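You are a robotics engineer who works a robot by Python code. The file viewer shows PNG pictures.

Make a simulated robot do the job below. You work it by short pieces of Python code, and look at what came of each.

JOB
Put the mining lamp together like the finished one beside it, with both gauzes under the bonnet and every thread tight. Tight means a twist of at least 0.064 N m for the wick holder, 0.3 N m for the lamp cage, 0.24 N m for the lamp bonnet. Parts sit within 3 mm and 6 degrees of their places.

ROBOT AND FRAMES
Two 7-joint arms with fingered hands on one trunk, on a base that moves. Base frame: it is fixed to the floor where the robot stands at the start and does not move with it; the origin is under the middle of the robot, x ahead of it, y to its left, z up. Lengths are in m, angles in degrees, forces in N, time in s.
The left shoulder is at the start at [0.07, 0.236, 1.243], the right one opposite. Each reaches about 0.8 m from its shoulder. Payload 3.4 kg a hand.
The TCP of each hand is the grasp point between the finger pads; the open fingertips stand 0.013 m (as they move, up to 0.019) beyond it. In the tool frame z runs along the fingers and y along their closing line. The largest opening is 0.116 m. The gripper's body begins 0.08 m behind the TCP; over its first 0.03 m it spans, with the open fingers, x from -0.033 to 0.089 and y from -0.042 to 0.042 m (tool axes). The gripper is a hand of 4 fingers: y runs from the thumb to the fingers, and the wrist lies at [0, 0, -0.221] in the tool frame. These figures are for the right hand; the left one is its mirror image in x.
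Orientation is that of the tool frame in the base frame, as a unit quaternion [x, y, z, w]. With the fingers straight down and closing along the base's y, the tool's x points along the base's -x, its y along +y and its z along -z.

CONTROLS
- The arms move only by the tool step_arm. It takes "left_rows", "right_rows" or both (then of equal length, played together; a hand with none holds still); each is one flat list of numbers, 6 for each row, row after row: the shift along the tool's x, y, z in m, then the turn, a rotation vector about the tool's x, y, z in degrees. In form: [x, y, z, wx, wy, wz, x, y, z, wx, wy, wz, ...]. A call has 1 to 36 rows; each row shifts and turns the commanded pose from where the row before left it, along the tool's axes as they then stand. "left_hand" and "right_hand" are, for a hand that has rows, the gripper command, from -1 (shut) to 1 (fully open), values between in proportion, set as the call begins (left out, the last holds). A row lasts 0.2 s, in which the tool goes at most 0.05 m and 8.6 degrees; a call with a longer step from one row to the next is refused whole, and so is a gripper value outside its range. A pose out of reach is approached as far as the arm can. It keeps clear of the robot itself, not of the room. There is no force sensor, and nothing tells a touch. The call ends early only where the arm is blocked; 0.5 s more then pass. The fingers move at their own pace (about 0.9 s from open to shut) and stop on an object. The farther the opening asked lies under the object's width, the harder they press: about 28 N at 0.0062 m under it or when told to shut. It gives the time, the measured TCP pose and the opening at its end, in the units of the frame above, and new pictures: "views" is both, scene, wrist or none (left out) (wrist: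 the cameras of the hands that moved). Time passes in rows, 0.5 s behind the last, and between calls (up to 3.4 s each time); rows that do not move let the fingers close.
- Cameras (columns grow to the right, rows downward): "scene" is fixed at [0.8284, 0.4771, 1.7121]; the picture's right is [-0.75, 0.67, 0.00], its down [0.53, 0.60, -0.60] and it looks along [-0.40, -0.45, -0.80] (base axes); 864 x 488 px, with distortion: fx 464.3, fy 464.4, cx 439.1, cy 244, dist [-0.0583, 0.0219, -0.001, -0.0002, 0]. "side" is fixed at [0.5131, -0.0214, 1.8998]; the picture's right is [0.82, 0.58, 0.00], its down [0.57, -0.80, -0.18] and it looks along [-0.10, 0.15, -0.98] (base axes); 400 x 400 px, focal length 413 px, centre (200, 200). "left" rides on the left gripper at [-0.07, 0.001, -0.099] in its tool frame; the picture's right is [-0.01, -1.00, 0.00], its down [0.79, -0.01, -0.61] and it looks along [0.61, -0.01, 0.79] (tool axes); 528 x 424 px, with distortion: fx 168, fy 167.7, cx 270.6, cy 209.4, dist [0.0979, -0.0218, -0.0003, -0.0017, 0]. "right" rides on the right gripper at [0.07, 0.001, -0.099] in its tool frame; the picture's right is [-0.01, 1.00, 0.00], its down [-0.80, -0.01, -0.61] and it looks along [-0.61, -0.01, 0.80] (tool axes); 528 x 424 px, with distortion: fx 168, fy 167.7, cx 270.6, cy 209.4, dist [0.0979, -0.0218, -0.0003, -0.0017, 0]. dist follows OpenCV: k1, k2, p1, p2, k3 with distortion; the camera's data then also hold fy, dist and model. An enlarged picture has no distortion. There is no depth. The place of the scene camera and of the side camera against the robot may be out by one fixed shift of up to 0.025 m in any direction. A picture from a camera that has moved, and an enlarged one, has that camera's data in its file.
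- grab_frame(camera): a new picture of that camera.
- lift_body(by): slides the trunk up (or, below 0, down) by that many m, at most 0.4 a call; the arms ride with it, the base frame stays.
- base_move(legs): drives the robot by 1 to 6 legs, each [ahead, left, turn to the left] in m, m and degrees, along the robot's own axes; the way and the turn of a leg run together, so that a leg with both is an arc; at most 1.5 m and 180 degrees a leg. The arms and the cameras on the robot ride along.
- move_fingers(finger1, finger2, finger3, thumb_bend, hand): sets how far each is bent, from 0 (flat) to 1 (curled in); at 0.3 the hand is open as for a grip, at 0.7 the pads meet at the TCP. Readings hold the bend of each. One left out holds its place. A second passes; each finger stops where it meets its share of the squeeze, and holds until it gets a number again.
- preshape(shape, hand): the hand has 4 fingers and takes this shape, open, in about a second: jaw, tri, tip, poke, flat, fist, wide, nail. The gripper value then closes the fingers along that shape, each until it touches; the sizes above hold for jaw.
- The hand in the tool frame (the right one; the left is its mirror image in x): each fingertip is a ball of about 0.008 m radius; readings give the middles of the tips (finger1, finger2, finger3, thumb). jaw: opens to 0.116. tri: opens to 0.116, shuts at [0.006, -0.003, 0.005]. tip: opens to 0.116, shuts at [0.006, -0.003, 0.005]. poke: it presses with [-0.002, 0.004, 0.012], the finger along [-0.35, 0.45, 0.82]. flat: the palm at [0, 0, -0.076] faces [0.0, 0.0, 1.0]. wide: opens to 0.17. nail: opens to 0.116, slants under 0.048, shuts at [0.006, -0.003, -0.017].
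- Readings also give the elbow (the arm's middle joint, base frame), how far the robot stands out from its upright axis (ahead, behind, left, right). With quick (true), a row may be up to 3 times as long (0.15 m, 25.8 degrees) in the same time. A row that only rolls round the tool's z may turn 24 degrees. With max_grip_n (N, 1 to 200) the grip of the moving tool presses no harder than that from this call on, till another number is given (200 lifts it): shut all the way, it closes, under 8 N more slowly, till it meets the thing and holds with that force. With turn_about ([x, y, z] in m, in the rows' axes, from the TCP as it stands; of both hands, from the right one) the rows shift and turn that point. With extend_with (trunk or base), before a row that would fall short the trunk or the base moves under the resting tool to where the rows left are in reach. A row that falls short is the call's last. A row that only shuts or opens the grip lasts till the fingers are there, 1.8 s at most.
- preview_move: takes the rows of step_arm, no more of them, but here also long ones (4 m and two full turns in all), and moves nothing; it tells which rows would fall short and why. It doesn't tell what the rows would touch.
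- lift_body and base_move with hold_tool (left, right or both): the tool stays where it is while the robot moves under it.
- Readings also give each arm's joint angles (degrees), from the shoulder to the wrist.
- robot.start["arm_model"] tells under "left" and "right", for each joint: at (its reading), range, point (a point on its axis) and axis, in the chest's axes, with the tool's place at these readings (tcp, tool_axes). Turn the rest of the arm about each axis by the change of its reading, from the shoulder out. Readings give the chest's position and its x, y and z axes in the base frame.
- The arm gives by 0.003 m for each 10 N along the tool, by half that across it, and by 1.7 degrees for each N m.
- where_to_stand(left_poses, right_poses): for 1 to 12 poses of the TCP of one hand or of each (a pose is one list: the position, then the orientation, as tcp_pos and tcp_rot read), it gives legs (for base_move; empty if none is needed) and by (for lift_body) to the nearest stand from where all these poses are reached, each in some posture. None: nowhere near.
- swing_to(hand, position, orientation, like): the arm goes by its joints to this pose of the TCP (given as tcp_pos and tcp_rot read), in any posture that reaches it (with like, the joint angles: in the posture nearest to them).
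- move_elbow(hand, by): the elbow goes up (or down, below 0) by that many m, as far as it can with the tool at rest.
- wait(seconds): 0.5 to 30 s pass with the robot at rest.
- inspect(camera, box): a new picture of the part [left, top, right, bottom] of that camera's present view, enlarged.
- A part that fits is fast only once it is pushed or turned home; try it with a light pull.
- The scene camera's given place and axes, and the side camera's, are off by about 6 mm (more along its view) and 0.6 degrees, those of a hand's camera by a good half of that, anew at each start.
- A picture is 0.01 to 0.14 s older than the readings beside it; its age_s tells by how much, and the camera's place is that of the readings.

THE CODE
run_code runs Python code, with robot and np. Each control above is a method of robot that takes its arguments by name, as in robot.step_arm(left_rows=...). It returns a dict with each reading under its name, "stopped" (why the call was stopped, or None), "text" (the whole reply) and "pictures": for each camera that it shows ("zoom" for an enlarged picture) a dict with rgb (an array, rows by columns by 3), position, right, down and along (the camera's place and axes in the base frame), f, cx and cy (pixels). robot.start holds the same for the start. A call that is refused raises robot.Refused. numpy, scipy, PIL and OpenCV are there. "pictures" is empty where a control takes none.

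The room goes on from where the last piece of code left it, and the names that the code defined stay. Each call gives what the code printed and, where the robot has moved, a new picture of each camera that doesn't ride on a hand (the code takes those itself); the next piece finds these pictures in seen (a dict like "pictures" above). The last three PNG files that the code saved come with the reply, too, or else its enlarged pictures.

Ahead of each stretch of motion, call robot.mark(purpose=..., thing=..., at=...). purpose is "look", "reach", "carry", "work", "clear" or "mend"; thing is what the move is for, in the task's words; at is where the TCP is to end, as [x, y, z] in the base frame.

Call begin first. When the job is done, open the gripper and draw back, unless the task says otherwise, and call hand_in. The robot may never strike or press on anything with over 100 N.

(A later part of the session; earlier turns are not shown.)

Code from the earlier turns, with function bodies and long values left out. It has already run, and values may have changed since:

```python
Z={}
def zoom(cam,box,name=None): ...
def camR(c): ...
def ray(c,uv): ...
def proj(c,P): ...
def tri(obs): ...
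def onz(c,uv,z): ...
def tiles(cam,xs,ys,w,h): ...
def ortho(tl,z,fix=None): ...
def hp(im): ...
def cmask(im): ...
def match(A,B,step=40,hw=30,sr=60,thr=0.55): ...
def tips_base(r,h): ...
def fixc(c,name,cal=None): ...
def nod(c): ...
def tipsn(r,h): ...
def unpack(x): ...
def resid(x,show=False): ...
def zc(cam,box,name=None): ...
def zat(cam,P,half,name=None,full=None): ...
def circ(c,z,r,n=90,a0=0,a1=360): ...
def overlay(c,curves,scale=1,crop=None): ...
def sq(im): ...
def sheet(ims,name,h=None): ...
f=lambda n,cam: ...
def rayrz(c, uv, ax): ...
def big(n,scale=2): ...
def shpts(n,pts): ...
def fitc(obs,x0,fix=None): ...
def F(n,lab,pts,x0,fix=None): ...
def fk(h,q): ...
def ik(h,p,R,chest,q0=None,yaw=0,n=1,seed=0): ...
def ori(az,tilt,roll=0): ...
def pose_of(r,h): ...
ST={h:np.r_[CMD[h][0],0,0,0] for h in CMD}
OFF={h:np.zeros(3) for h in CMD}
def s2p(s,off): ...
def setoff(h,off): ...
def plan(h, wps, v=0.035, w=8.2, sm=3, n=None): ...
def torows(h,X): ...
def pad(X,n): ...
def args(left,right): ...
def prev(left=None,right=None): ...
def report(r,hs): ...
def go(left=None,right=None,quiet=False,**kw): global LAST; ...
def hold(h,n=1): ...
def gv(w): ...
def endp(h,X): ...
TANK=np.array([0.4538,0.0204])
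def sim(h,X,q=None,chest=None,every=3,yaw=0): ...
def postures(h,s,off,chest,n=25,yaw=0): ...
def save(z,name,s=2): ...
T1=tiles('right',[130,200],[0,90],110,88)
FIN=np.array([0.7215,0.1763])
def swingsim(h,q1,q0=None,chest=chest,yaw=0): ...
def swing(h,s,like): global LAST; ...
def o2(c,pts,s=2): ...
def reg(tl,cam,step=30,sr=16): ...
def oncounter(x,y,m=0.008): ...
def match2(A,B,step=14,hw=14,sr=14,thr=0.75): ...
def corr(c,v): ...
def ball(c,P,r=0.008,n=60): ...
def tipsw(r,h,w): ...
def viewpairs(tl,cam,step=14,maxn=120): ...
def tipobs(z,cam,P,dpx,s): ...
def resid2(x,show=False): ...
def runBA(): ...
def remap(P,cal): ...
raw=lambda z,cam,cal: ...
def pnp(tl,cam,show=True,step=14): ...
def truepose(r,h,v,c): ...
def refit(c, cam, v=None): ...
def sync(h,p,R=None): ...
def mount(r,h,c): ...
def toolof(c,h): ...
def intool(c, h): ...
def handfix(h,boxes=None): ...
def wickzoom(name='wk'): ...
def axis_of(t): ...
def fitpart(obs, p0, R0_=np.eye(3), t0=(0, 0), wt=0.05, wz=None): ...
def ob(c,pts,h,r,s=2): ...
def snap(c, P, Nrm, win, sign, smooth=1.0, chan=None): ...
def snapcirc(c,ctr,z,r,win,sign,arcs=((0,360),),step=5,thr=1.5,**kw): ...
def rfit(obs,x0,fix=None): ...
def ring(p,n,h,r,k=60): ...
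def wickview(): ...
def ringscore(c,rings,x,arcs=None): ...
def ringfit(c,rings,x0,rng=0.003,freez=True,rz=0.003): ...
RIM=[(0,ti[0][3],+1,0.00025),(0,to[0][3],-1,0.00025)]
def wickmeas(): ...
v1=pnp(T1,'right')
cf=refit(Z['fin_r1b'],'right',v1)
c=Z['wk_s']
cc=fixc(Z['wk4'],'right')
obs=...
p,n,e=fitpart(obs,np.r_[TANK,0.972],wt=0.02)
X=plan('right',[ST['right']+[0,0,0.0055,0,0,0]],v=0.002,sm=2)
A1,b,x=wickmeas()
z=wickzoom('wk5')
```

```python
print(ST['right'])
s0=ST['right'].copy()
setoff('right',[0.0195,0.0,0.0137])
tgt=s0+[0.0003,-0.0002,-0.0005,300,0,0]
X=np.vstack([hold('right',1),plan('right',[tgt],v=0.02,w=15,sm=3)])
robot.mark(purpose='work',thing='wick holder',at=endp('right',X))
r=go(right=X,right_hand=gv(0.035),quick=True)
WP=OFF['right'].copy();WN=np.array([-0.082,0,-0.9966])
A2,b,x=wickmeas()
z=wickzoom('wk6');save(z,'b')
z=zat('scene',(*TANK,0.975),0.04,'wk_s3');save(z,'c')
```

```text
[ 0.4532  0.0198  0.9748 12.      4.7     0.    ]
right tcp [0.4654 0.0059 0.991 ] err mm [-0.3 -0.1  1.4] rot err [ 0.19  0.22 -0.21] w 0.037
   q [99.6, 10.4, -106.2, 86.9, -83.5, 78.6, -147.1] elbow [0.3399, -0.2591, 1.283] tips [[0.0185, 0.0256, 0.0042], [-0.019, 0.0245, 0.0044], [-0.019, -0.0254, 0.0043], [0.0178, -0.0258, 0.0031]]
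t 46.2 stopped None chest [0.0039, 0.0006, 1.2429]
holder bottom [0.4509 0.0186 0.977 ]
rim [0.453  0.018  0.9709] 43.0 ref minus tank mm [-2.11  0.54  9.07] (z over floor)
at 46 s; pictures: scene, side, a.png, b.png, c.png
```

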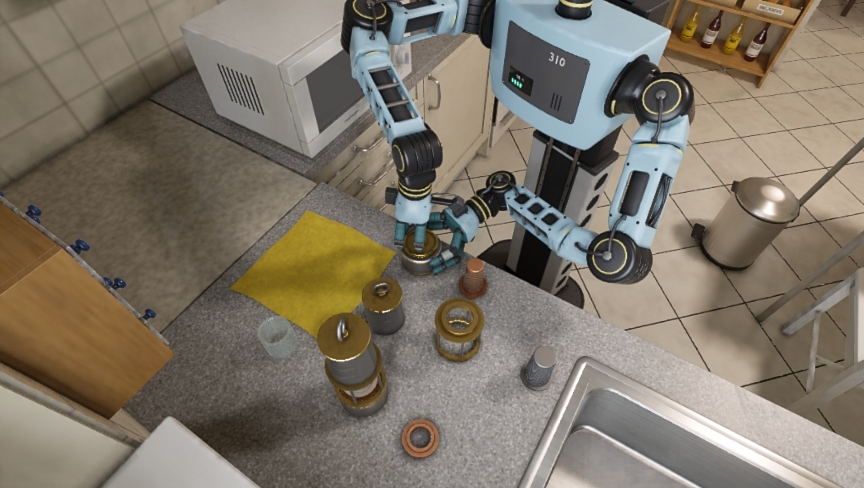

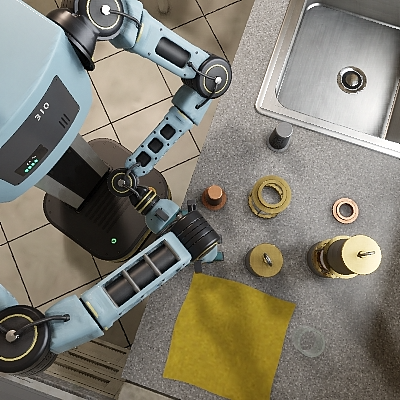

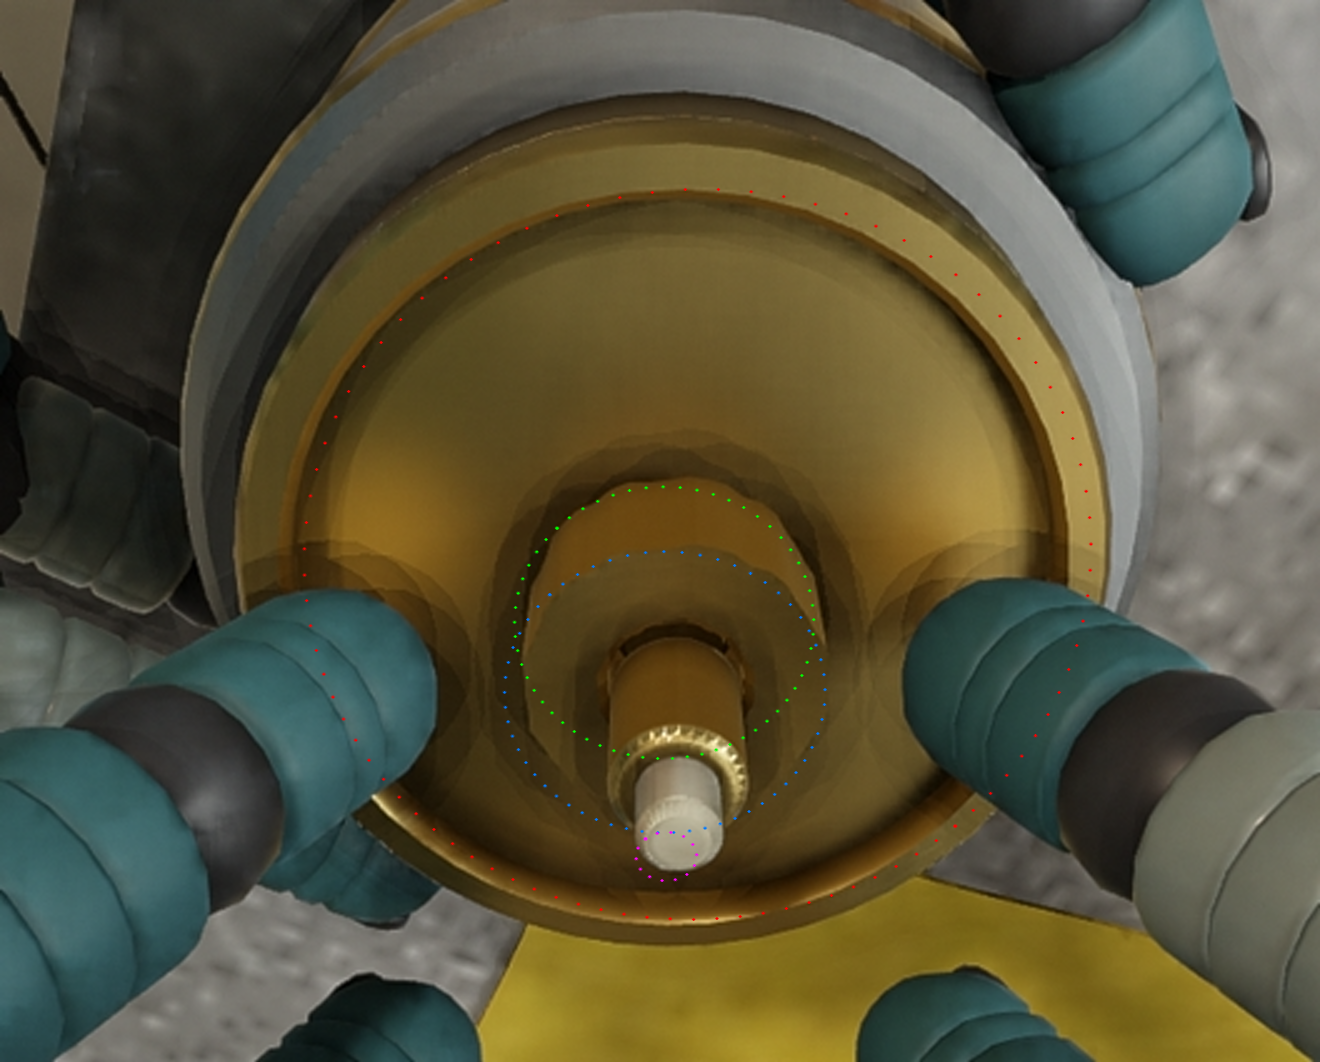

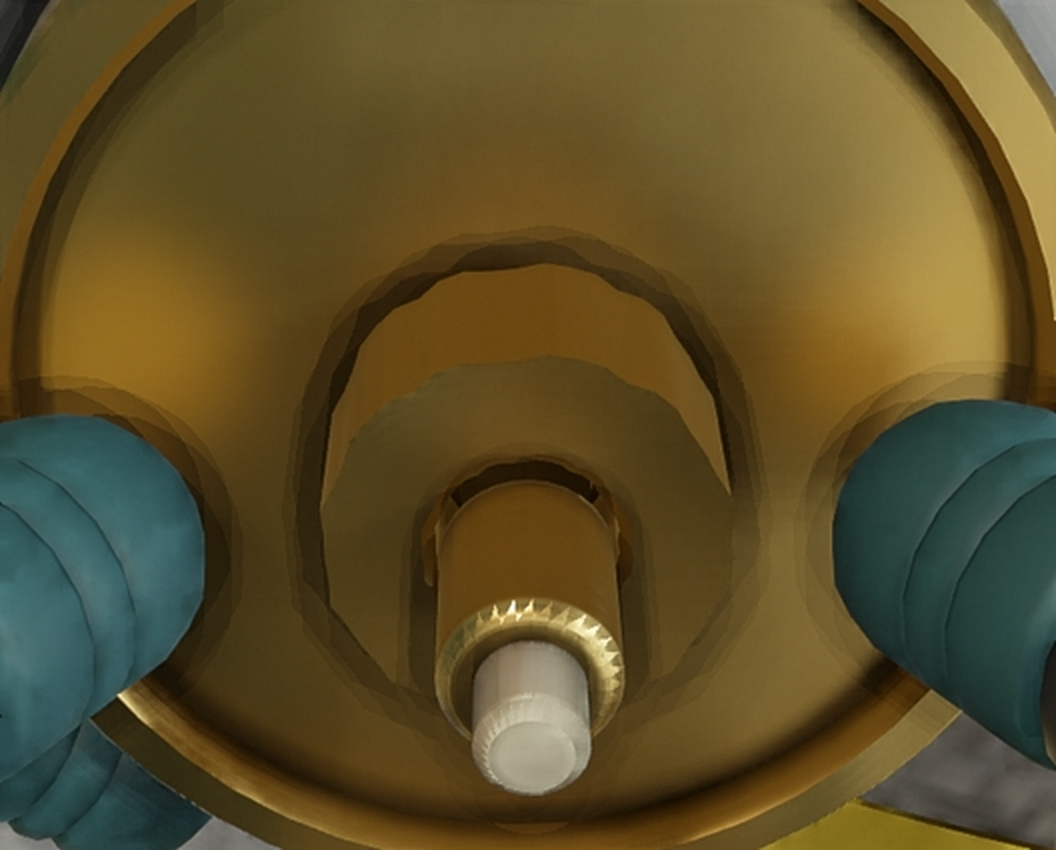

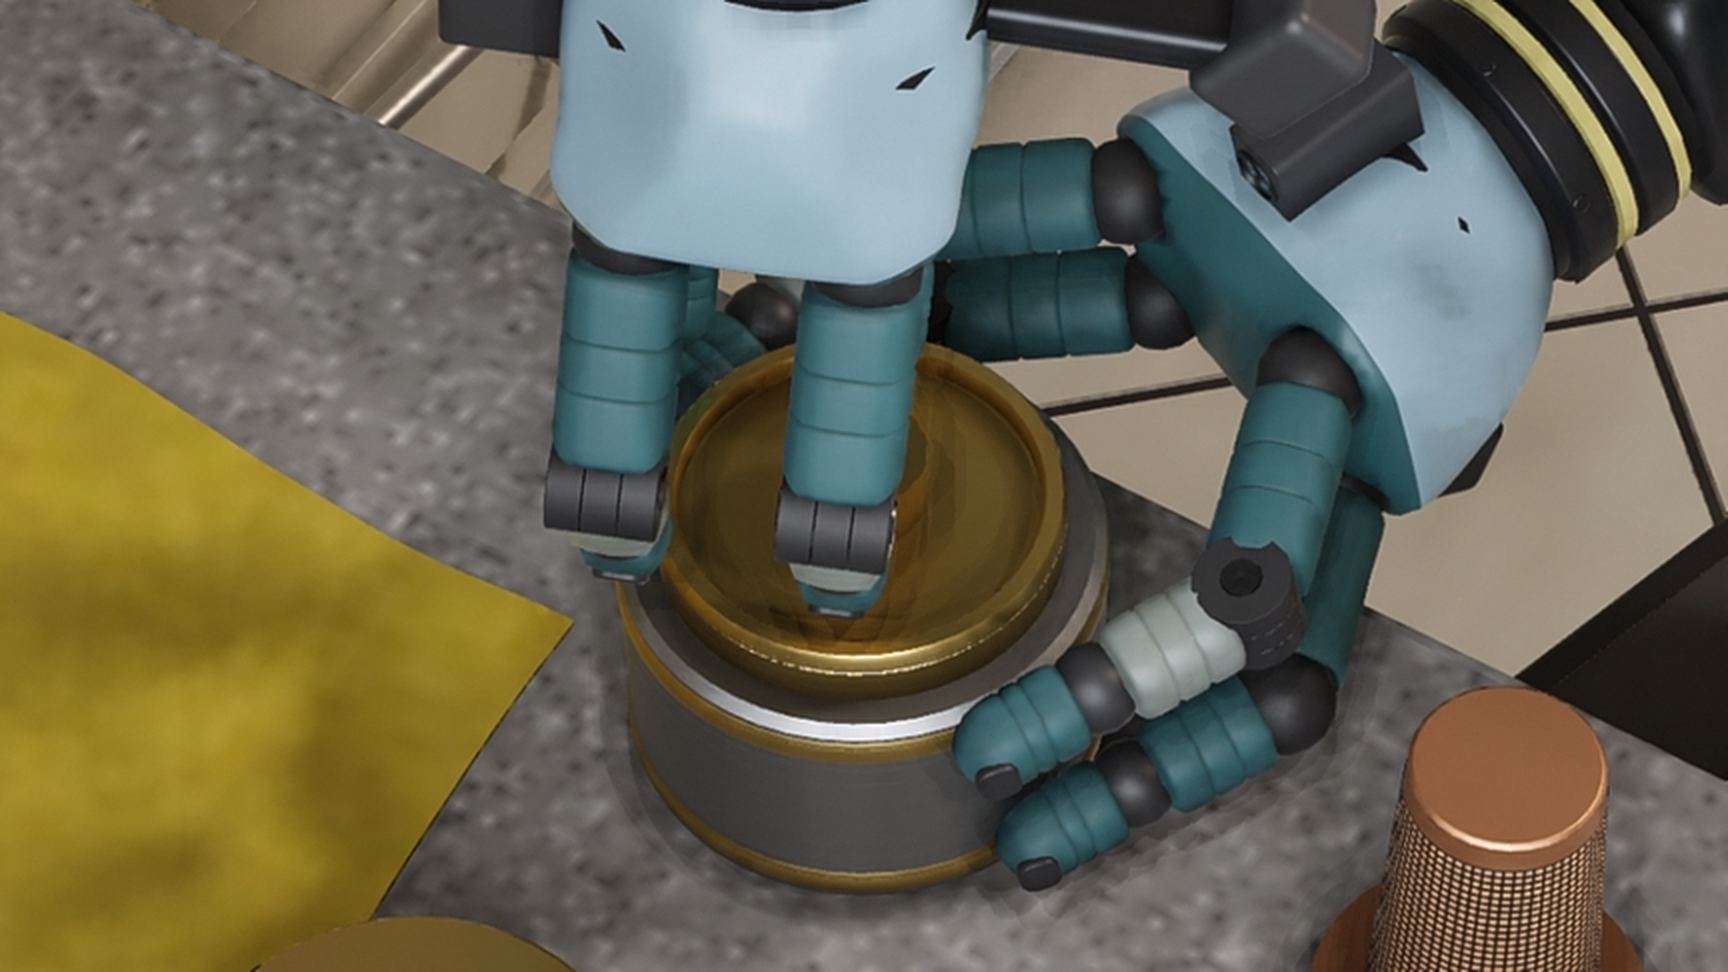

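```python
cc=fixc(Z['wk6'],'right')
x,s=ringfit(A2,RIM,[*TANK,0.972]);print(x,s)
obs=ob(cc,[(459,366),(549,356),(605,368),(660,391),(395,400),(322,507),(733,497),(330,605),(725,600),(386,680),(675,680)],0.0109,0.0121)+ob(cc,[(458,273),(548,264),(603,277),(660,305),(365,335)],0,0.0121)+ob(cc,[(531,754)],0.0304,0)
p,n,e=fitpart(obs,np.r_[TANK,0.972],wt=0.02);print('holder rel rim',(p-x)*1e3,np.degrees(n[:2]),e)
print('top',fitc([o[:2] for o in obs[:11]],[x[0],x[1],0.983,0.0121],fix=[0,1,3])[0][2]-x[2],'bottom',fitc([o[:2] for o in obs[11:16]],[x[0],x[1],0.972,0.0121],fix=[0,1,3])[0][2]-x[2],rayrz(cc,[obs[-1][1]],x[:2])-[0,x[2]])
p_,R_=toolof(cc,'right');print('holder in tool',R_.T@(p-p_),'pinch point - holder',(p_+R_@[0.019,0,0.005]-p)*1e3)
# floor of the recess: far wall foot
print('floor',fitc(o2(A2,[(680,906),(560,884),(800,886),(450,826),(900,828)],2.5),[x[0],x[1],0.969,0.0318],fix=[0,1,3])[0][2]-x[2])
```

```text
[0.453  0.018  0.9709] 43.02747344970703
holder rel rim [-1.2624  1.0882  3.9764] [ 0.5992 -0.9607] 0.3482040446619282
top 0.012683917154824531 bottom -0.00025351493326597474 [[0.0003 0.0324]]
holder in tool [0.0195 0.001  0.0158] pinch point - holder [-0.9702 -0.4171 10.807 ]
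floor -0.001217155352694177
at 46 s; pictures: none, as the robot has not moved
```

```python
robot.mark(purpose='work',thing='wick holder',at=[0.4355,0.0225,0.986])
X=plan('right',[ST['right']+[0.0014,0,-0.0038,0,0,0]],v=0.003,sm=2)
r=go(right=X,quiet=True)
r=go(right=hold('right',2),right_hand=gv(0.014),max_grip_n=16)
A3,b,x=wickmeas();z=wickzoom('wk7')
X=plan('right',[ST['right']+[0,0,-0.0008,-142,0,0]],v=0.02,w=8.4,sm=2)
r=go(right=X);A4,b,x=wickmeas();z=wickzoom('wk8')
sheet([Z['wk7']['rgb'],Z['wk8']['rgb']],'b',h=750)
z=zat('scene',(*TANK,0.975),0.04,'wk_s4');sheet([Z['wk_s']['rgb'][120:340,300:560],z['rgb'][120:340,300:560]],'c',h=800)
```

```text
right tcp [0.4656 0.0045 0.9872] err mm [-1.5 -1.5  1.4] rot err [ 0.19  0.22 -0.21] w 0.0181
   q [99.2, 10.3, -106.5, 86.7, -83.9, 78.2, -147.1] elbow [0.3432, -0.2578, 1.2796] tips [[0.0195, 0.0165, 0.004], [-0.0187, 0.0064, 0.0003], [-0.0192, -0.0057, 0.0001], [0.0185, -0.0158, 0.0039]]
t 49.0 stopped None chest [0.004, 0.0006, 1.2429]
holder bottom [0.4527 0.0191 0.9732]
rim [0.4536 0.0192 0.9718] 46.0 ref minus tank mm [-0.81 -0.1   4.45] (z over floor)
right tcp [0.4359 0.0234 0.9872] err mm [-0.9  0.6  2.2] rot err [ 0.5  -0.02 -0.13] w 0.0175
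   q [102.9, 9.1, -110.9, 87.0, -70.8, 72.6, -8.1] elbow [0.3379, -0.2523, 1.2963] tips [[0.0195, 0.0165, 0.004], [-0.0187, 0.0064, 0.0003], [-0.0192, -0.0057, 0.0001], [0.0182, -0.0171, 0.0042]]
t 53.2 stopped None chest [0.003, -0.0005, 1.2426]
holder bottom [0.4533 0.0197 0.9719]
rim [0.4532 0.0199 0.9722] 44.5 ref minus tank mm [ 0.05 -0.21  2.77] (z over floor)
at 53 s; pictures: scene, side, a.png, b.png, c.png
```

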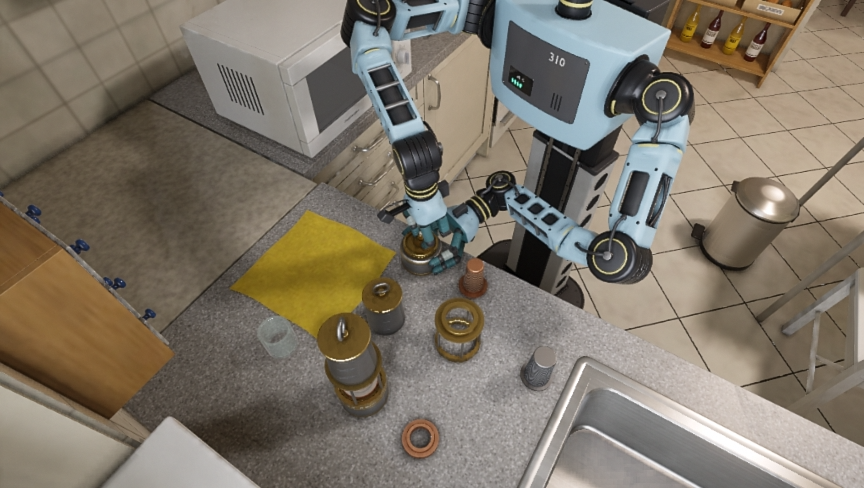

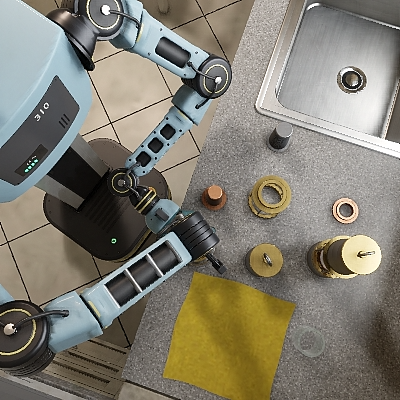

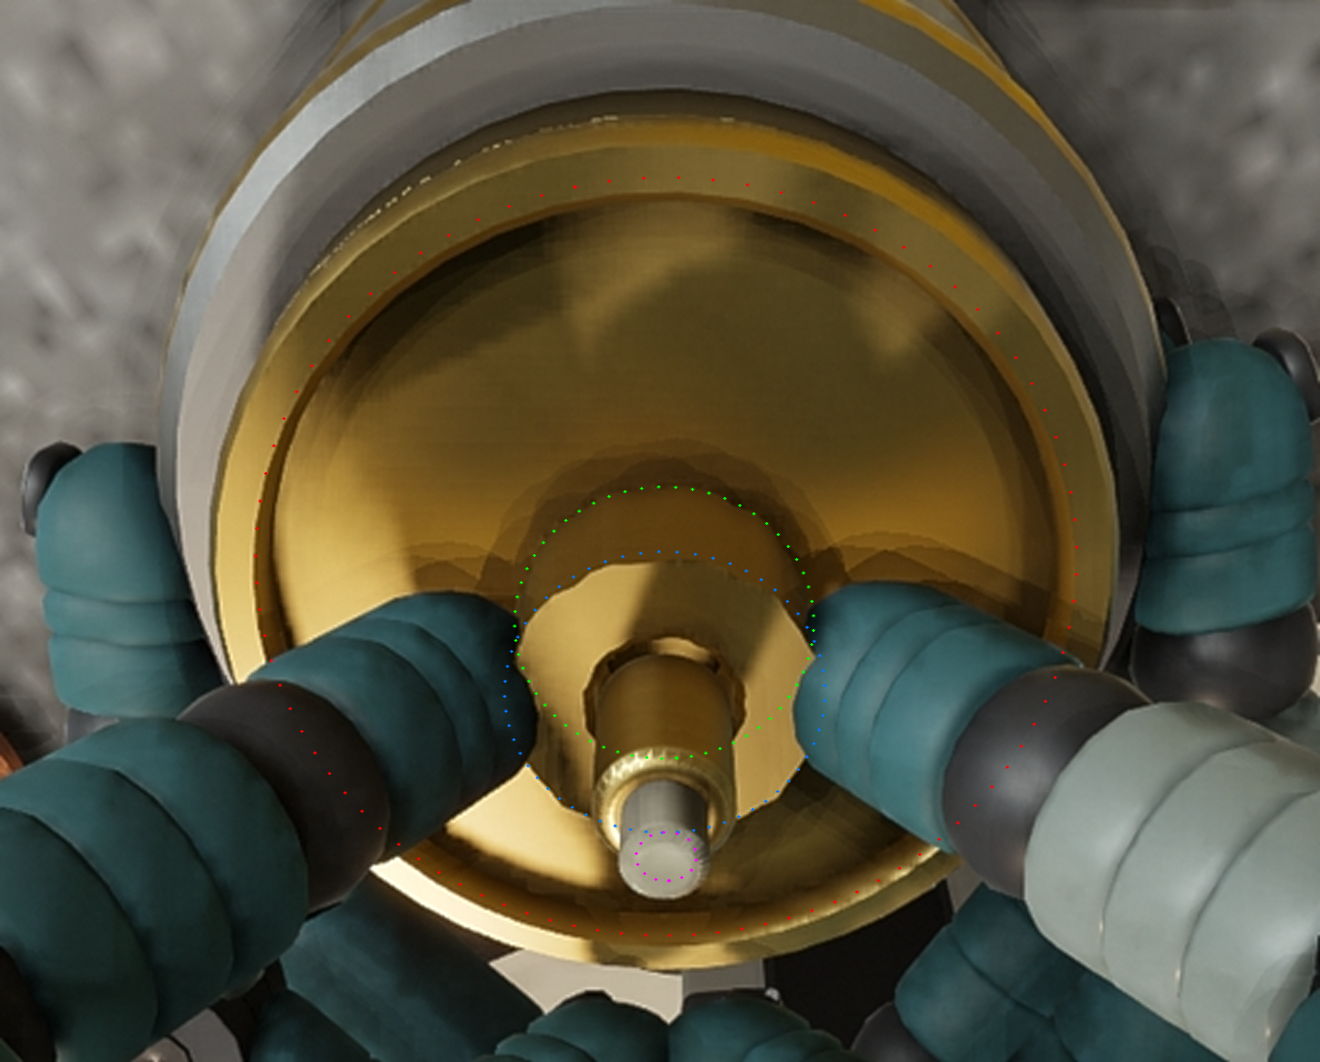

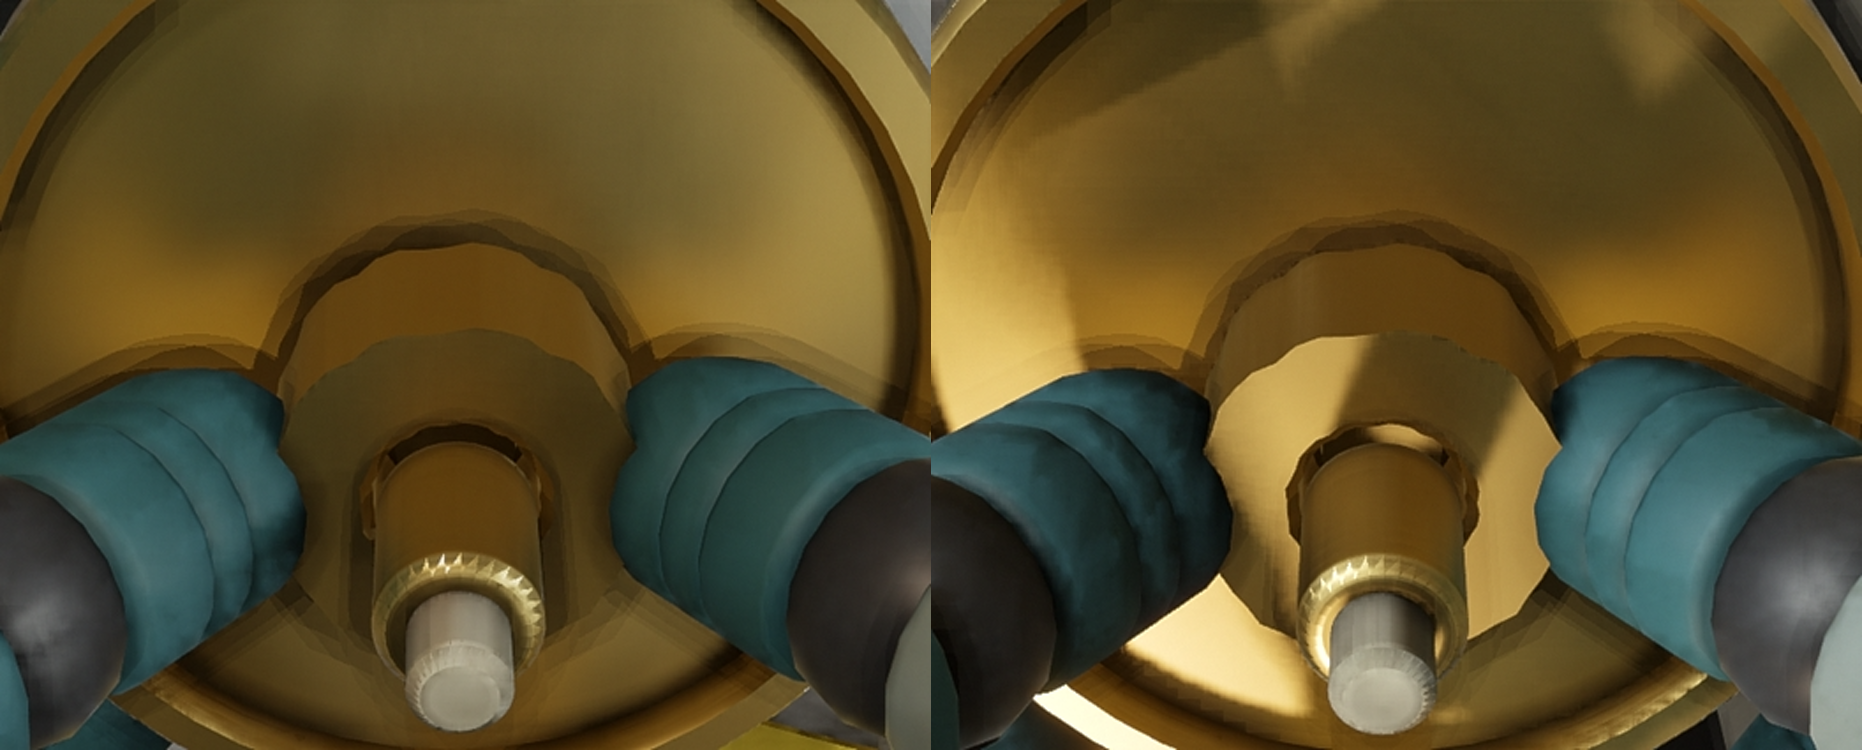

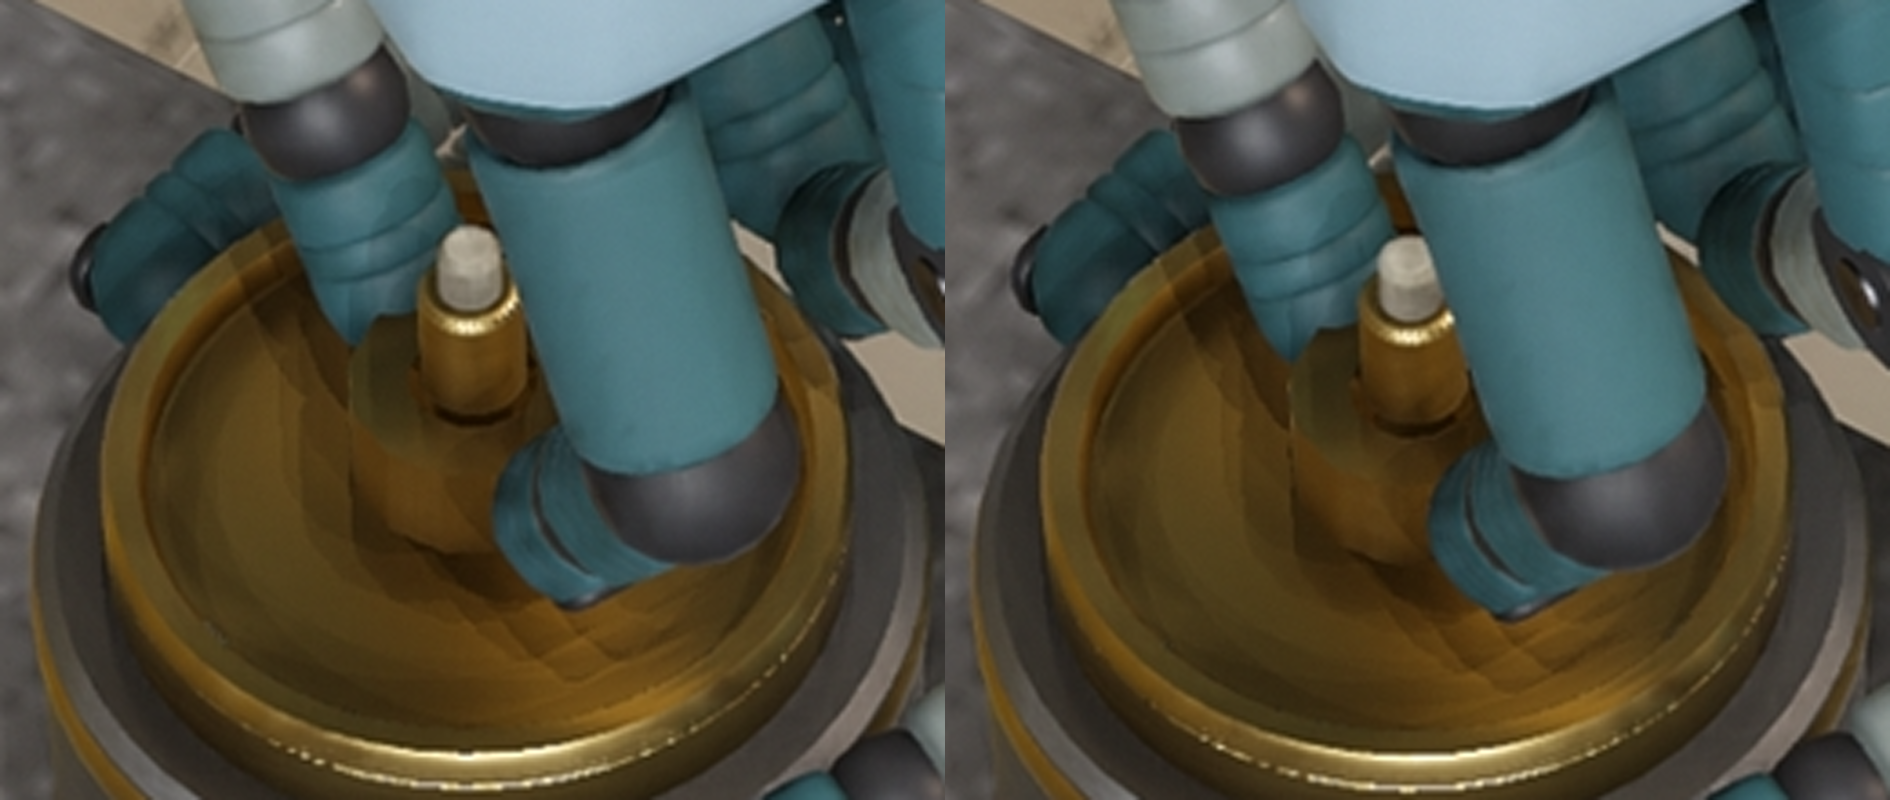

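```python
X=plan('right',[ST['right']+[0,0,-0.0007,-165,0,0]],v=0.02,w=8.4,sm=2)
robot.mark(purpose='work',thing='wick holder',at=endp('right',X))
r=go(right=X);A5,b,x=wickmeas();z=wickzoom('wk9')
sheet([Z['wk8']['rgb'],Z['wk9']['rgb']],'b',h=750)
```

```text
right tcp [0.4723 0.0218 0.9858] err mm [-0.8  0.6  1.5] rot err [0.36 0.01 0.29] w 0.0176
   q [119.1, -0.4, -130.5, 86.9, -56.9, 54.4, 152.3] elbow [0.3185, -0.2125, 1.3585] tips [[0.0195, 0.0165, 0.004], [-0.0187, 0.0064, 0.0003], [-0.0192, -0.0057, 0.0001], [0.0173, -0.0165, 0.0048]]
t 58.0 stopped None chest [0.0029, 0.001, 1.2437]
holder bottom [0.4545 0.0181 0.9723]
rim [0.4549 0.0186 0.9727] 48.2 ref minus tank mm [-0.47 -0.5   2.6 ] (z over floor)
at 58 s; pictures: scene, side, a.png, b.png
```

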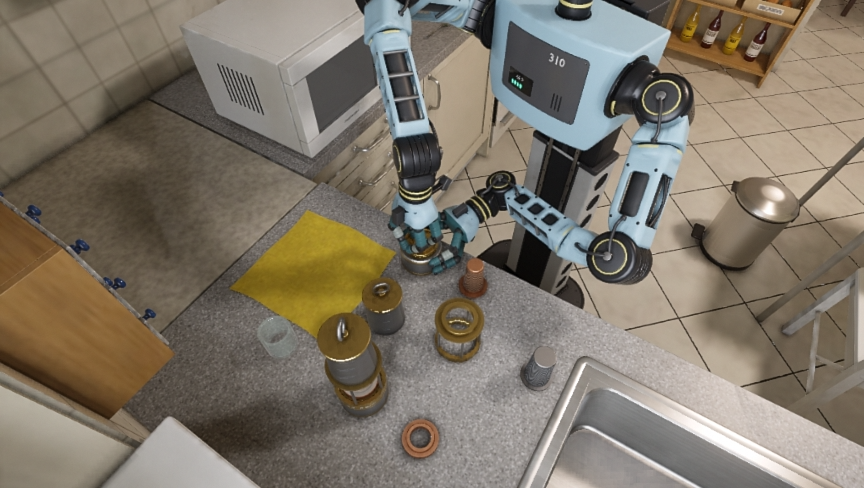

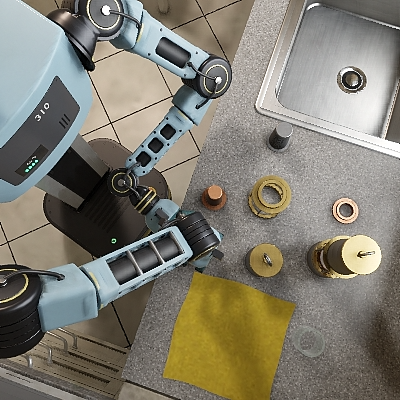

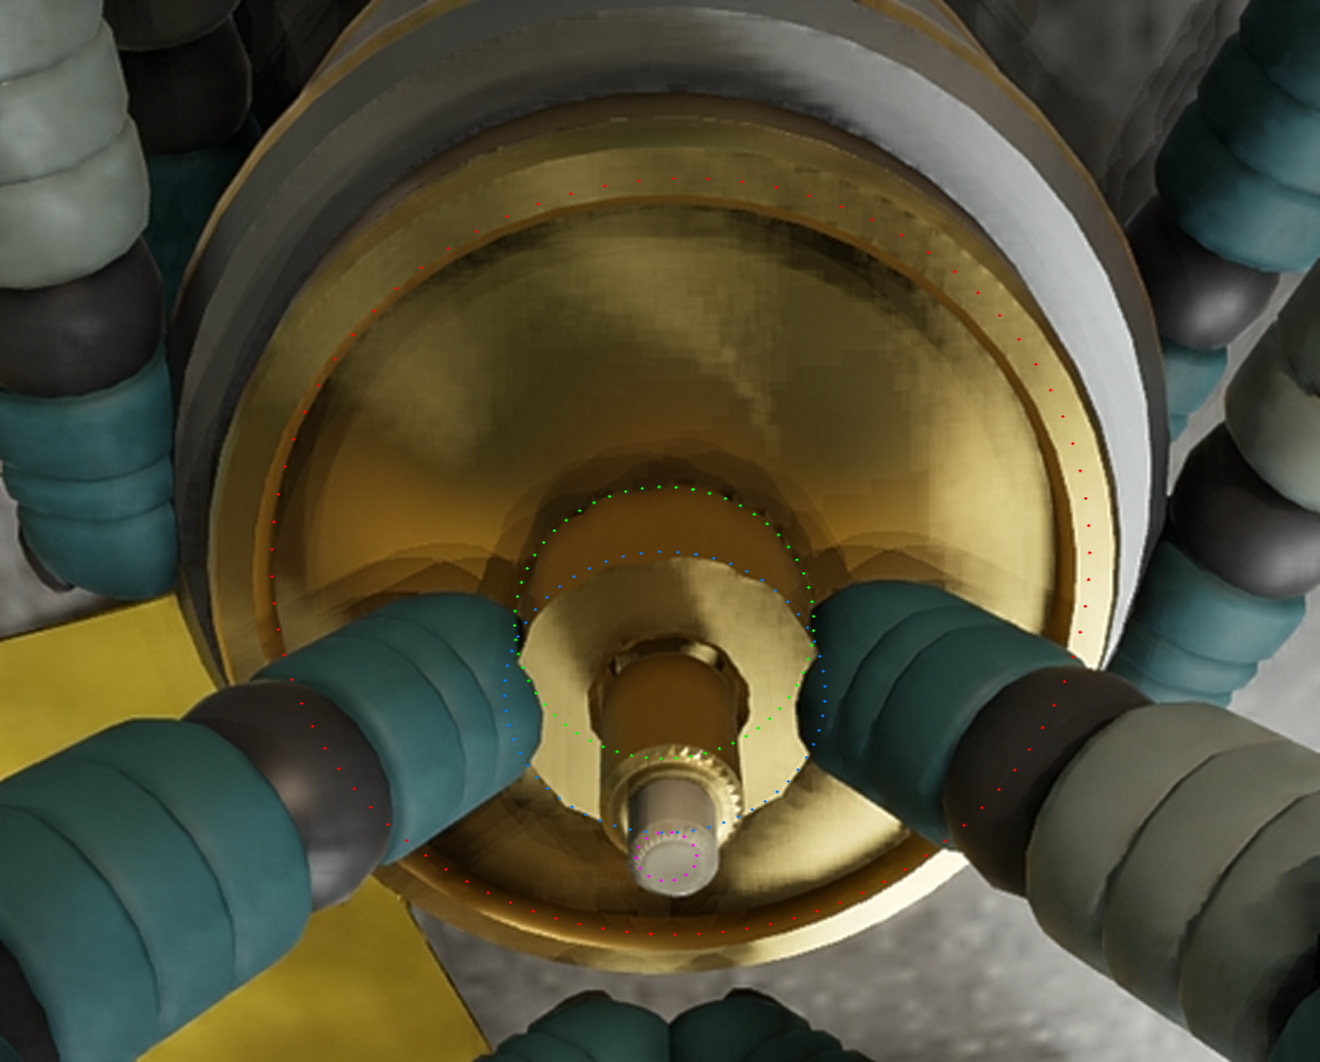

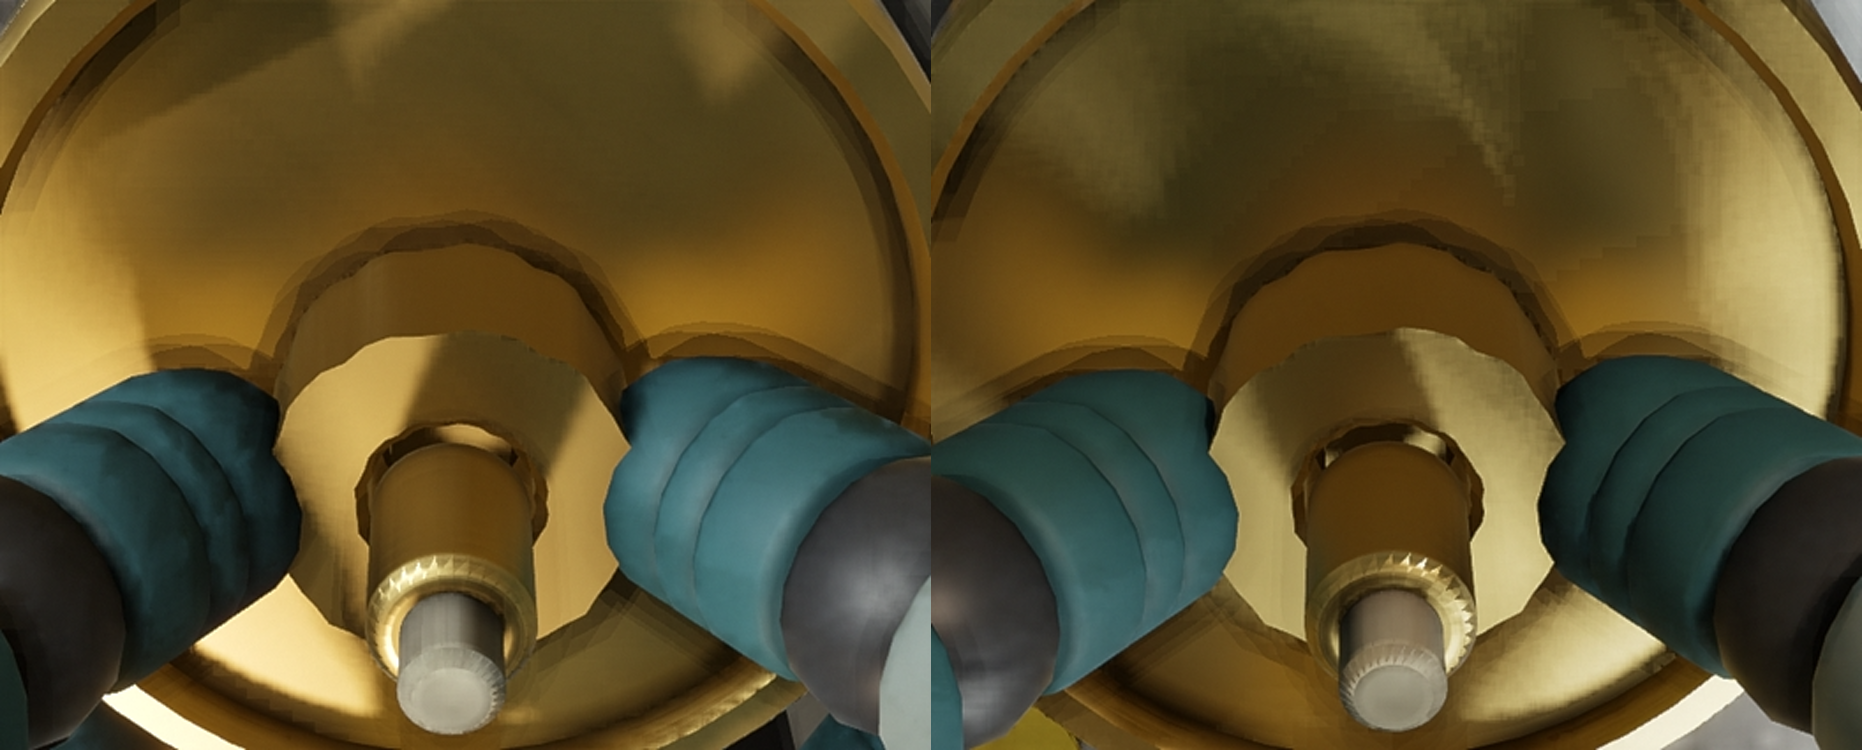

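```python
robot.mark(purpose='work',thing='wick holder',at=[0.4355,0.0225,0.985])
X=np.vstack([hold('right',1),plan('right',[ST['right']+[0,0,0,300,0,0]],v=0.02,w=16,sm=3)])
r=go(right=X,right_hand=gv(0.033),quick=True)
A6,b,x=wickmeas();z=wickzoom('wk10');save(z,'b')
```

```text
right tcp [0.464  0.0036 0.9871] err mm [-1.4 -1.   2.8] rot err [0.21 0.21 0.43] w 0.0342
   q [98.6, 10.5, -106.0, 86.8, -84.1, 78.8, -140.6] elbow [0.3423, -0.2597, 1.2796] tips [[0.019, 0.0239, 0.0044], [-0.0194, 0.0244, 0.0041], [-0.0185, -0.0242, 0.0038], [0.0174, -0.0244, 0.0041]]
t 63.5 stopped None chest [0.0033, -0.0003, 1.2438]
holder bottom [0.454  0.0184 0.9725]
rim [0.4555 0.0179 0.9704] 44.1 ref minus tank mm [-1.48  0.52  5.1 ] (z over floor)
at 64 s; pictures: scene, side, a.png, b.png
```

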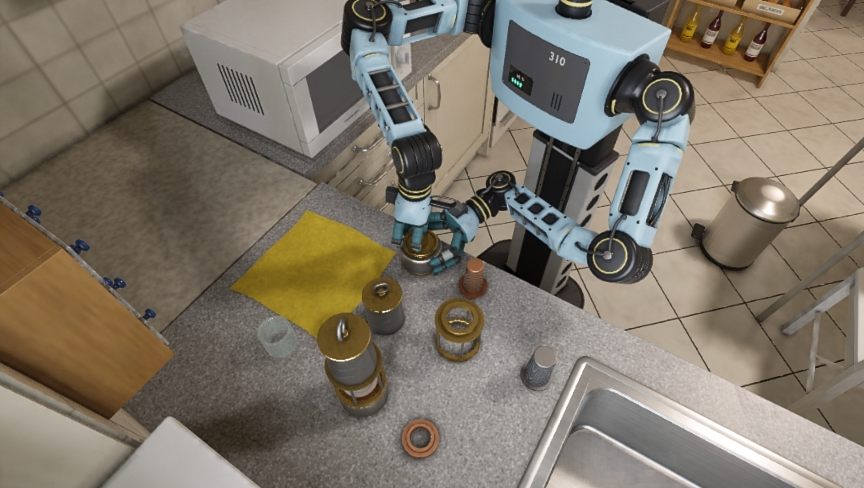

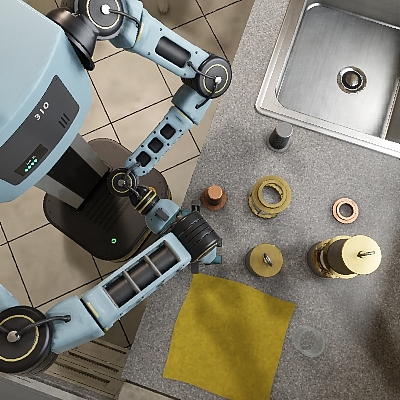

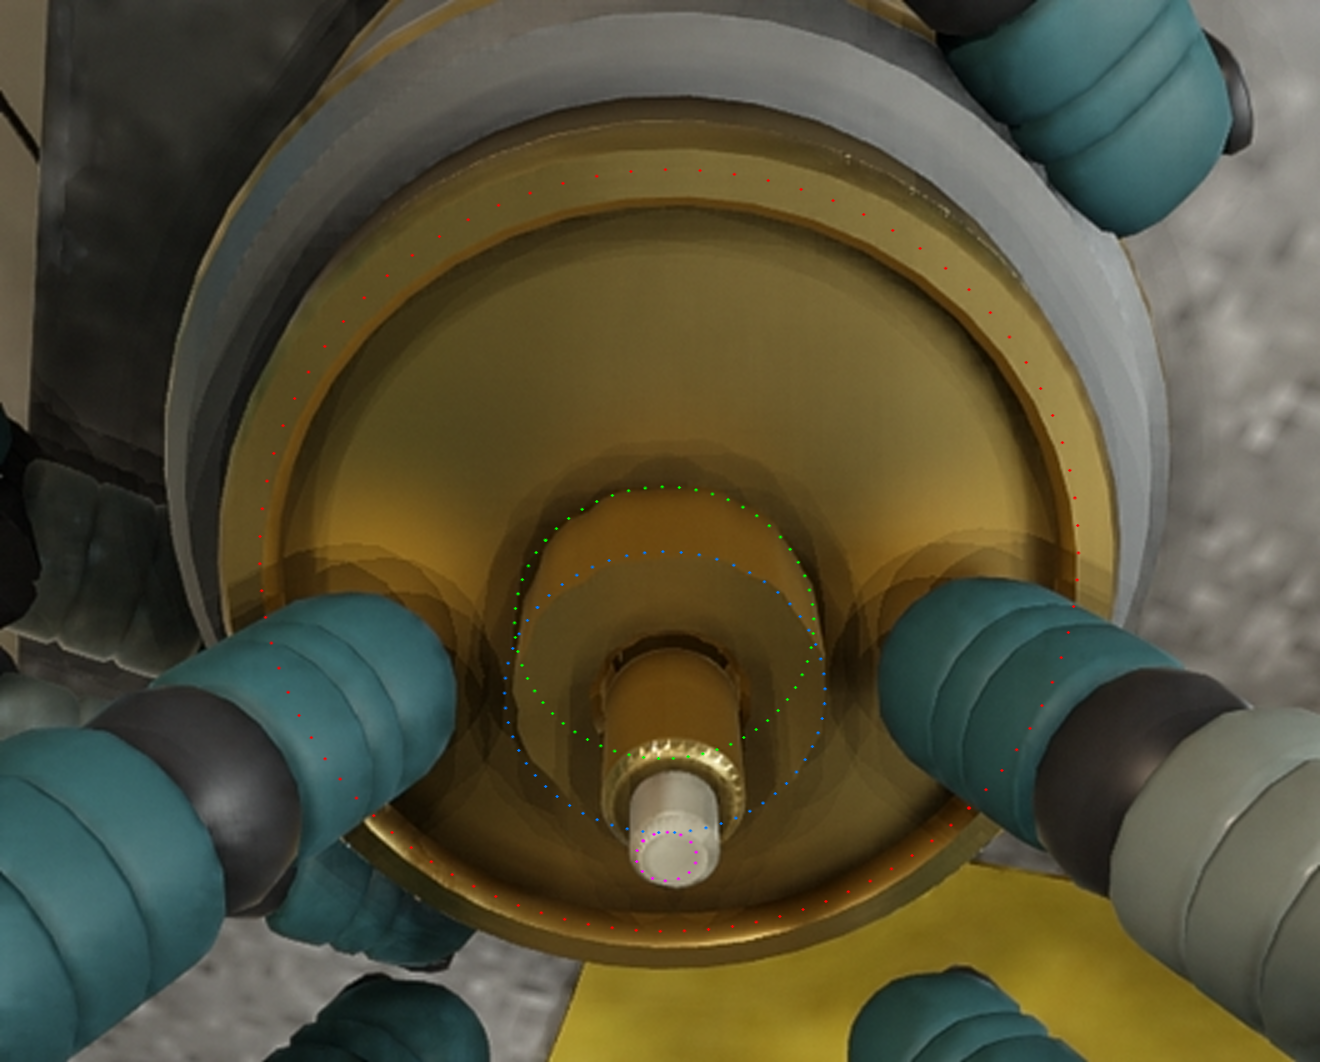

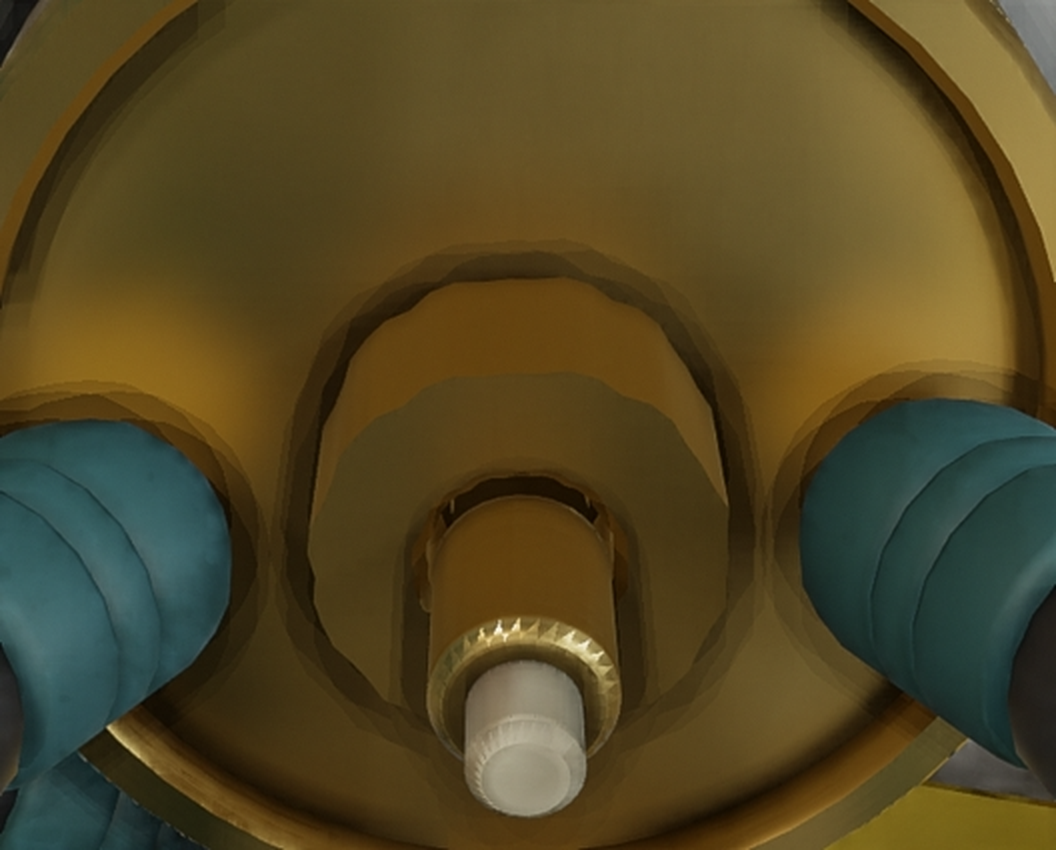

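```python
X=hold('right',2);X[:,:3]+=[0.0003,0,-0.0005]
r=go(right=X,right_hand=gv(0.014),max_grip_n=16,quiet=True)
z=wickzoom('wk11')
X=plan('right',[ST['right']+[0,0,-0.0006,-135,0,0]],v=0.02,w=8.4,sm=2)
r=go(right=X);A7,b,x=wickmeas();z=wickzoom('wk12')
sheet([Z['wk11']['rgb'],Z['wk12']['rgb']],'b',h=750)
z=zat('scene',(*TANK,0.975),0.04,'wk_s5');sheet([Z['wk_s4']['rgb'][120:340,300:560],z['rgb'][120:340,300:560]],'c',h=800)
```

```text
right tcp [0.4355 0.0225 0.9873] err mm [-1.6 -0.3  4.1] rot err [ 0.18 -0.    0.47] w 0.0184
   q [102.2, 9.2, -110.5, 86.8, -71.4, 73.1, -8.6] elbow [0.3406, -0.2514, 1.2939] tips [[0.0192, 0.0171, 0.0041], [-0.0191, 0.0054, 0.0007], [-0.0194, -0.0055, 0.0003], [0.018, -0.0162, 0.0037]]
t 68.8 stopped None chest [0.0033, -0.0001, 1.2436]
holder bottom [0.4527 0.02   0.972 ]
rim [0.4519 0.0204 0.972 ] 44.3 ref minus tank mm [ 0.71 -0.41  2.95] (z over floor)
at 69 s; pictures: scene, side, a.png, b.png, c.png
```

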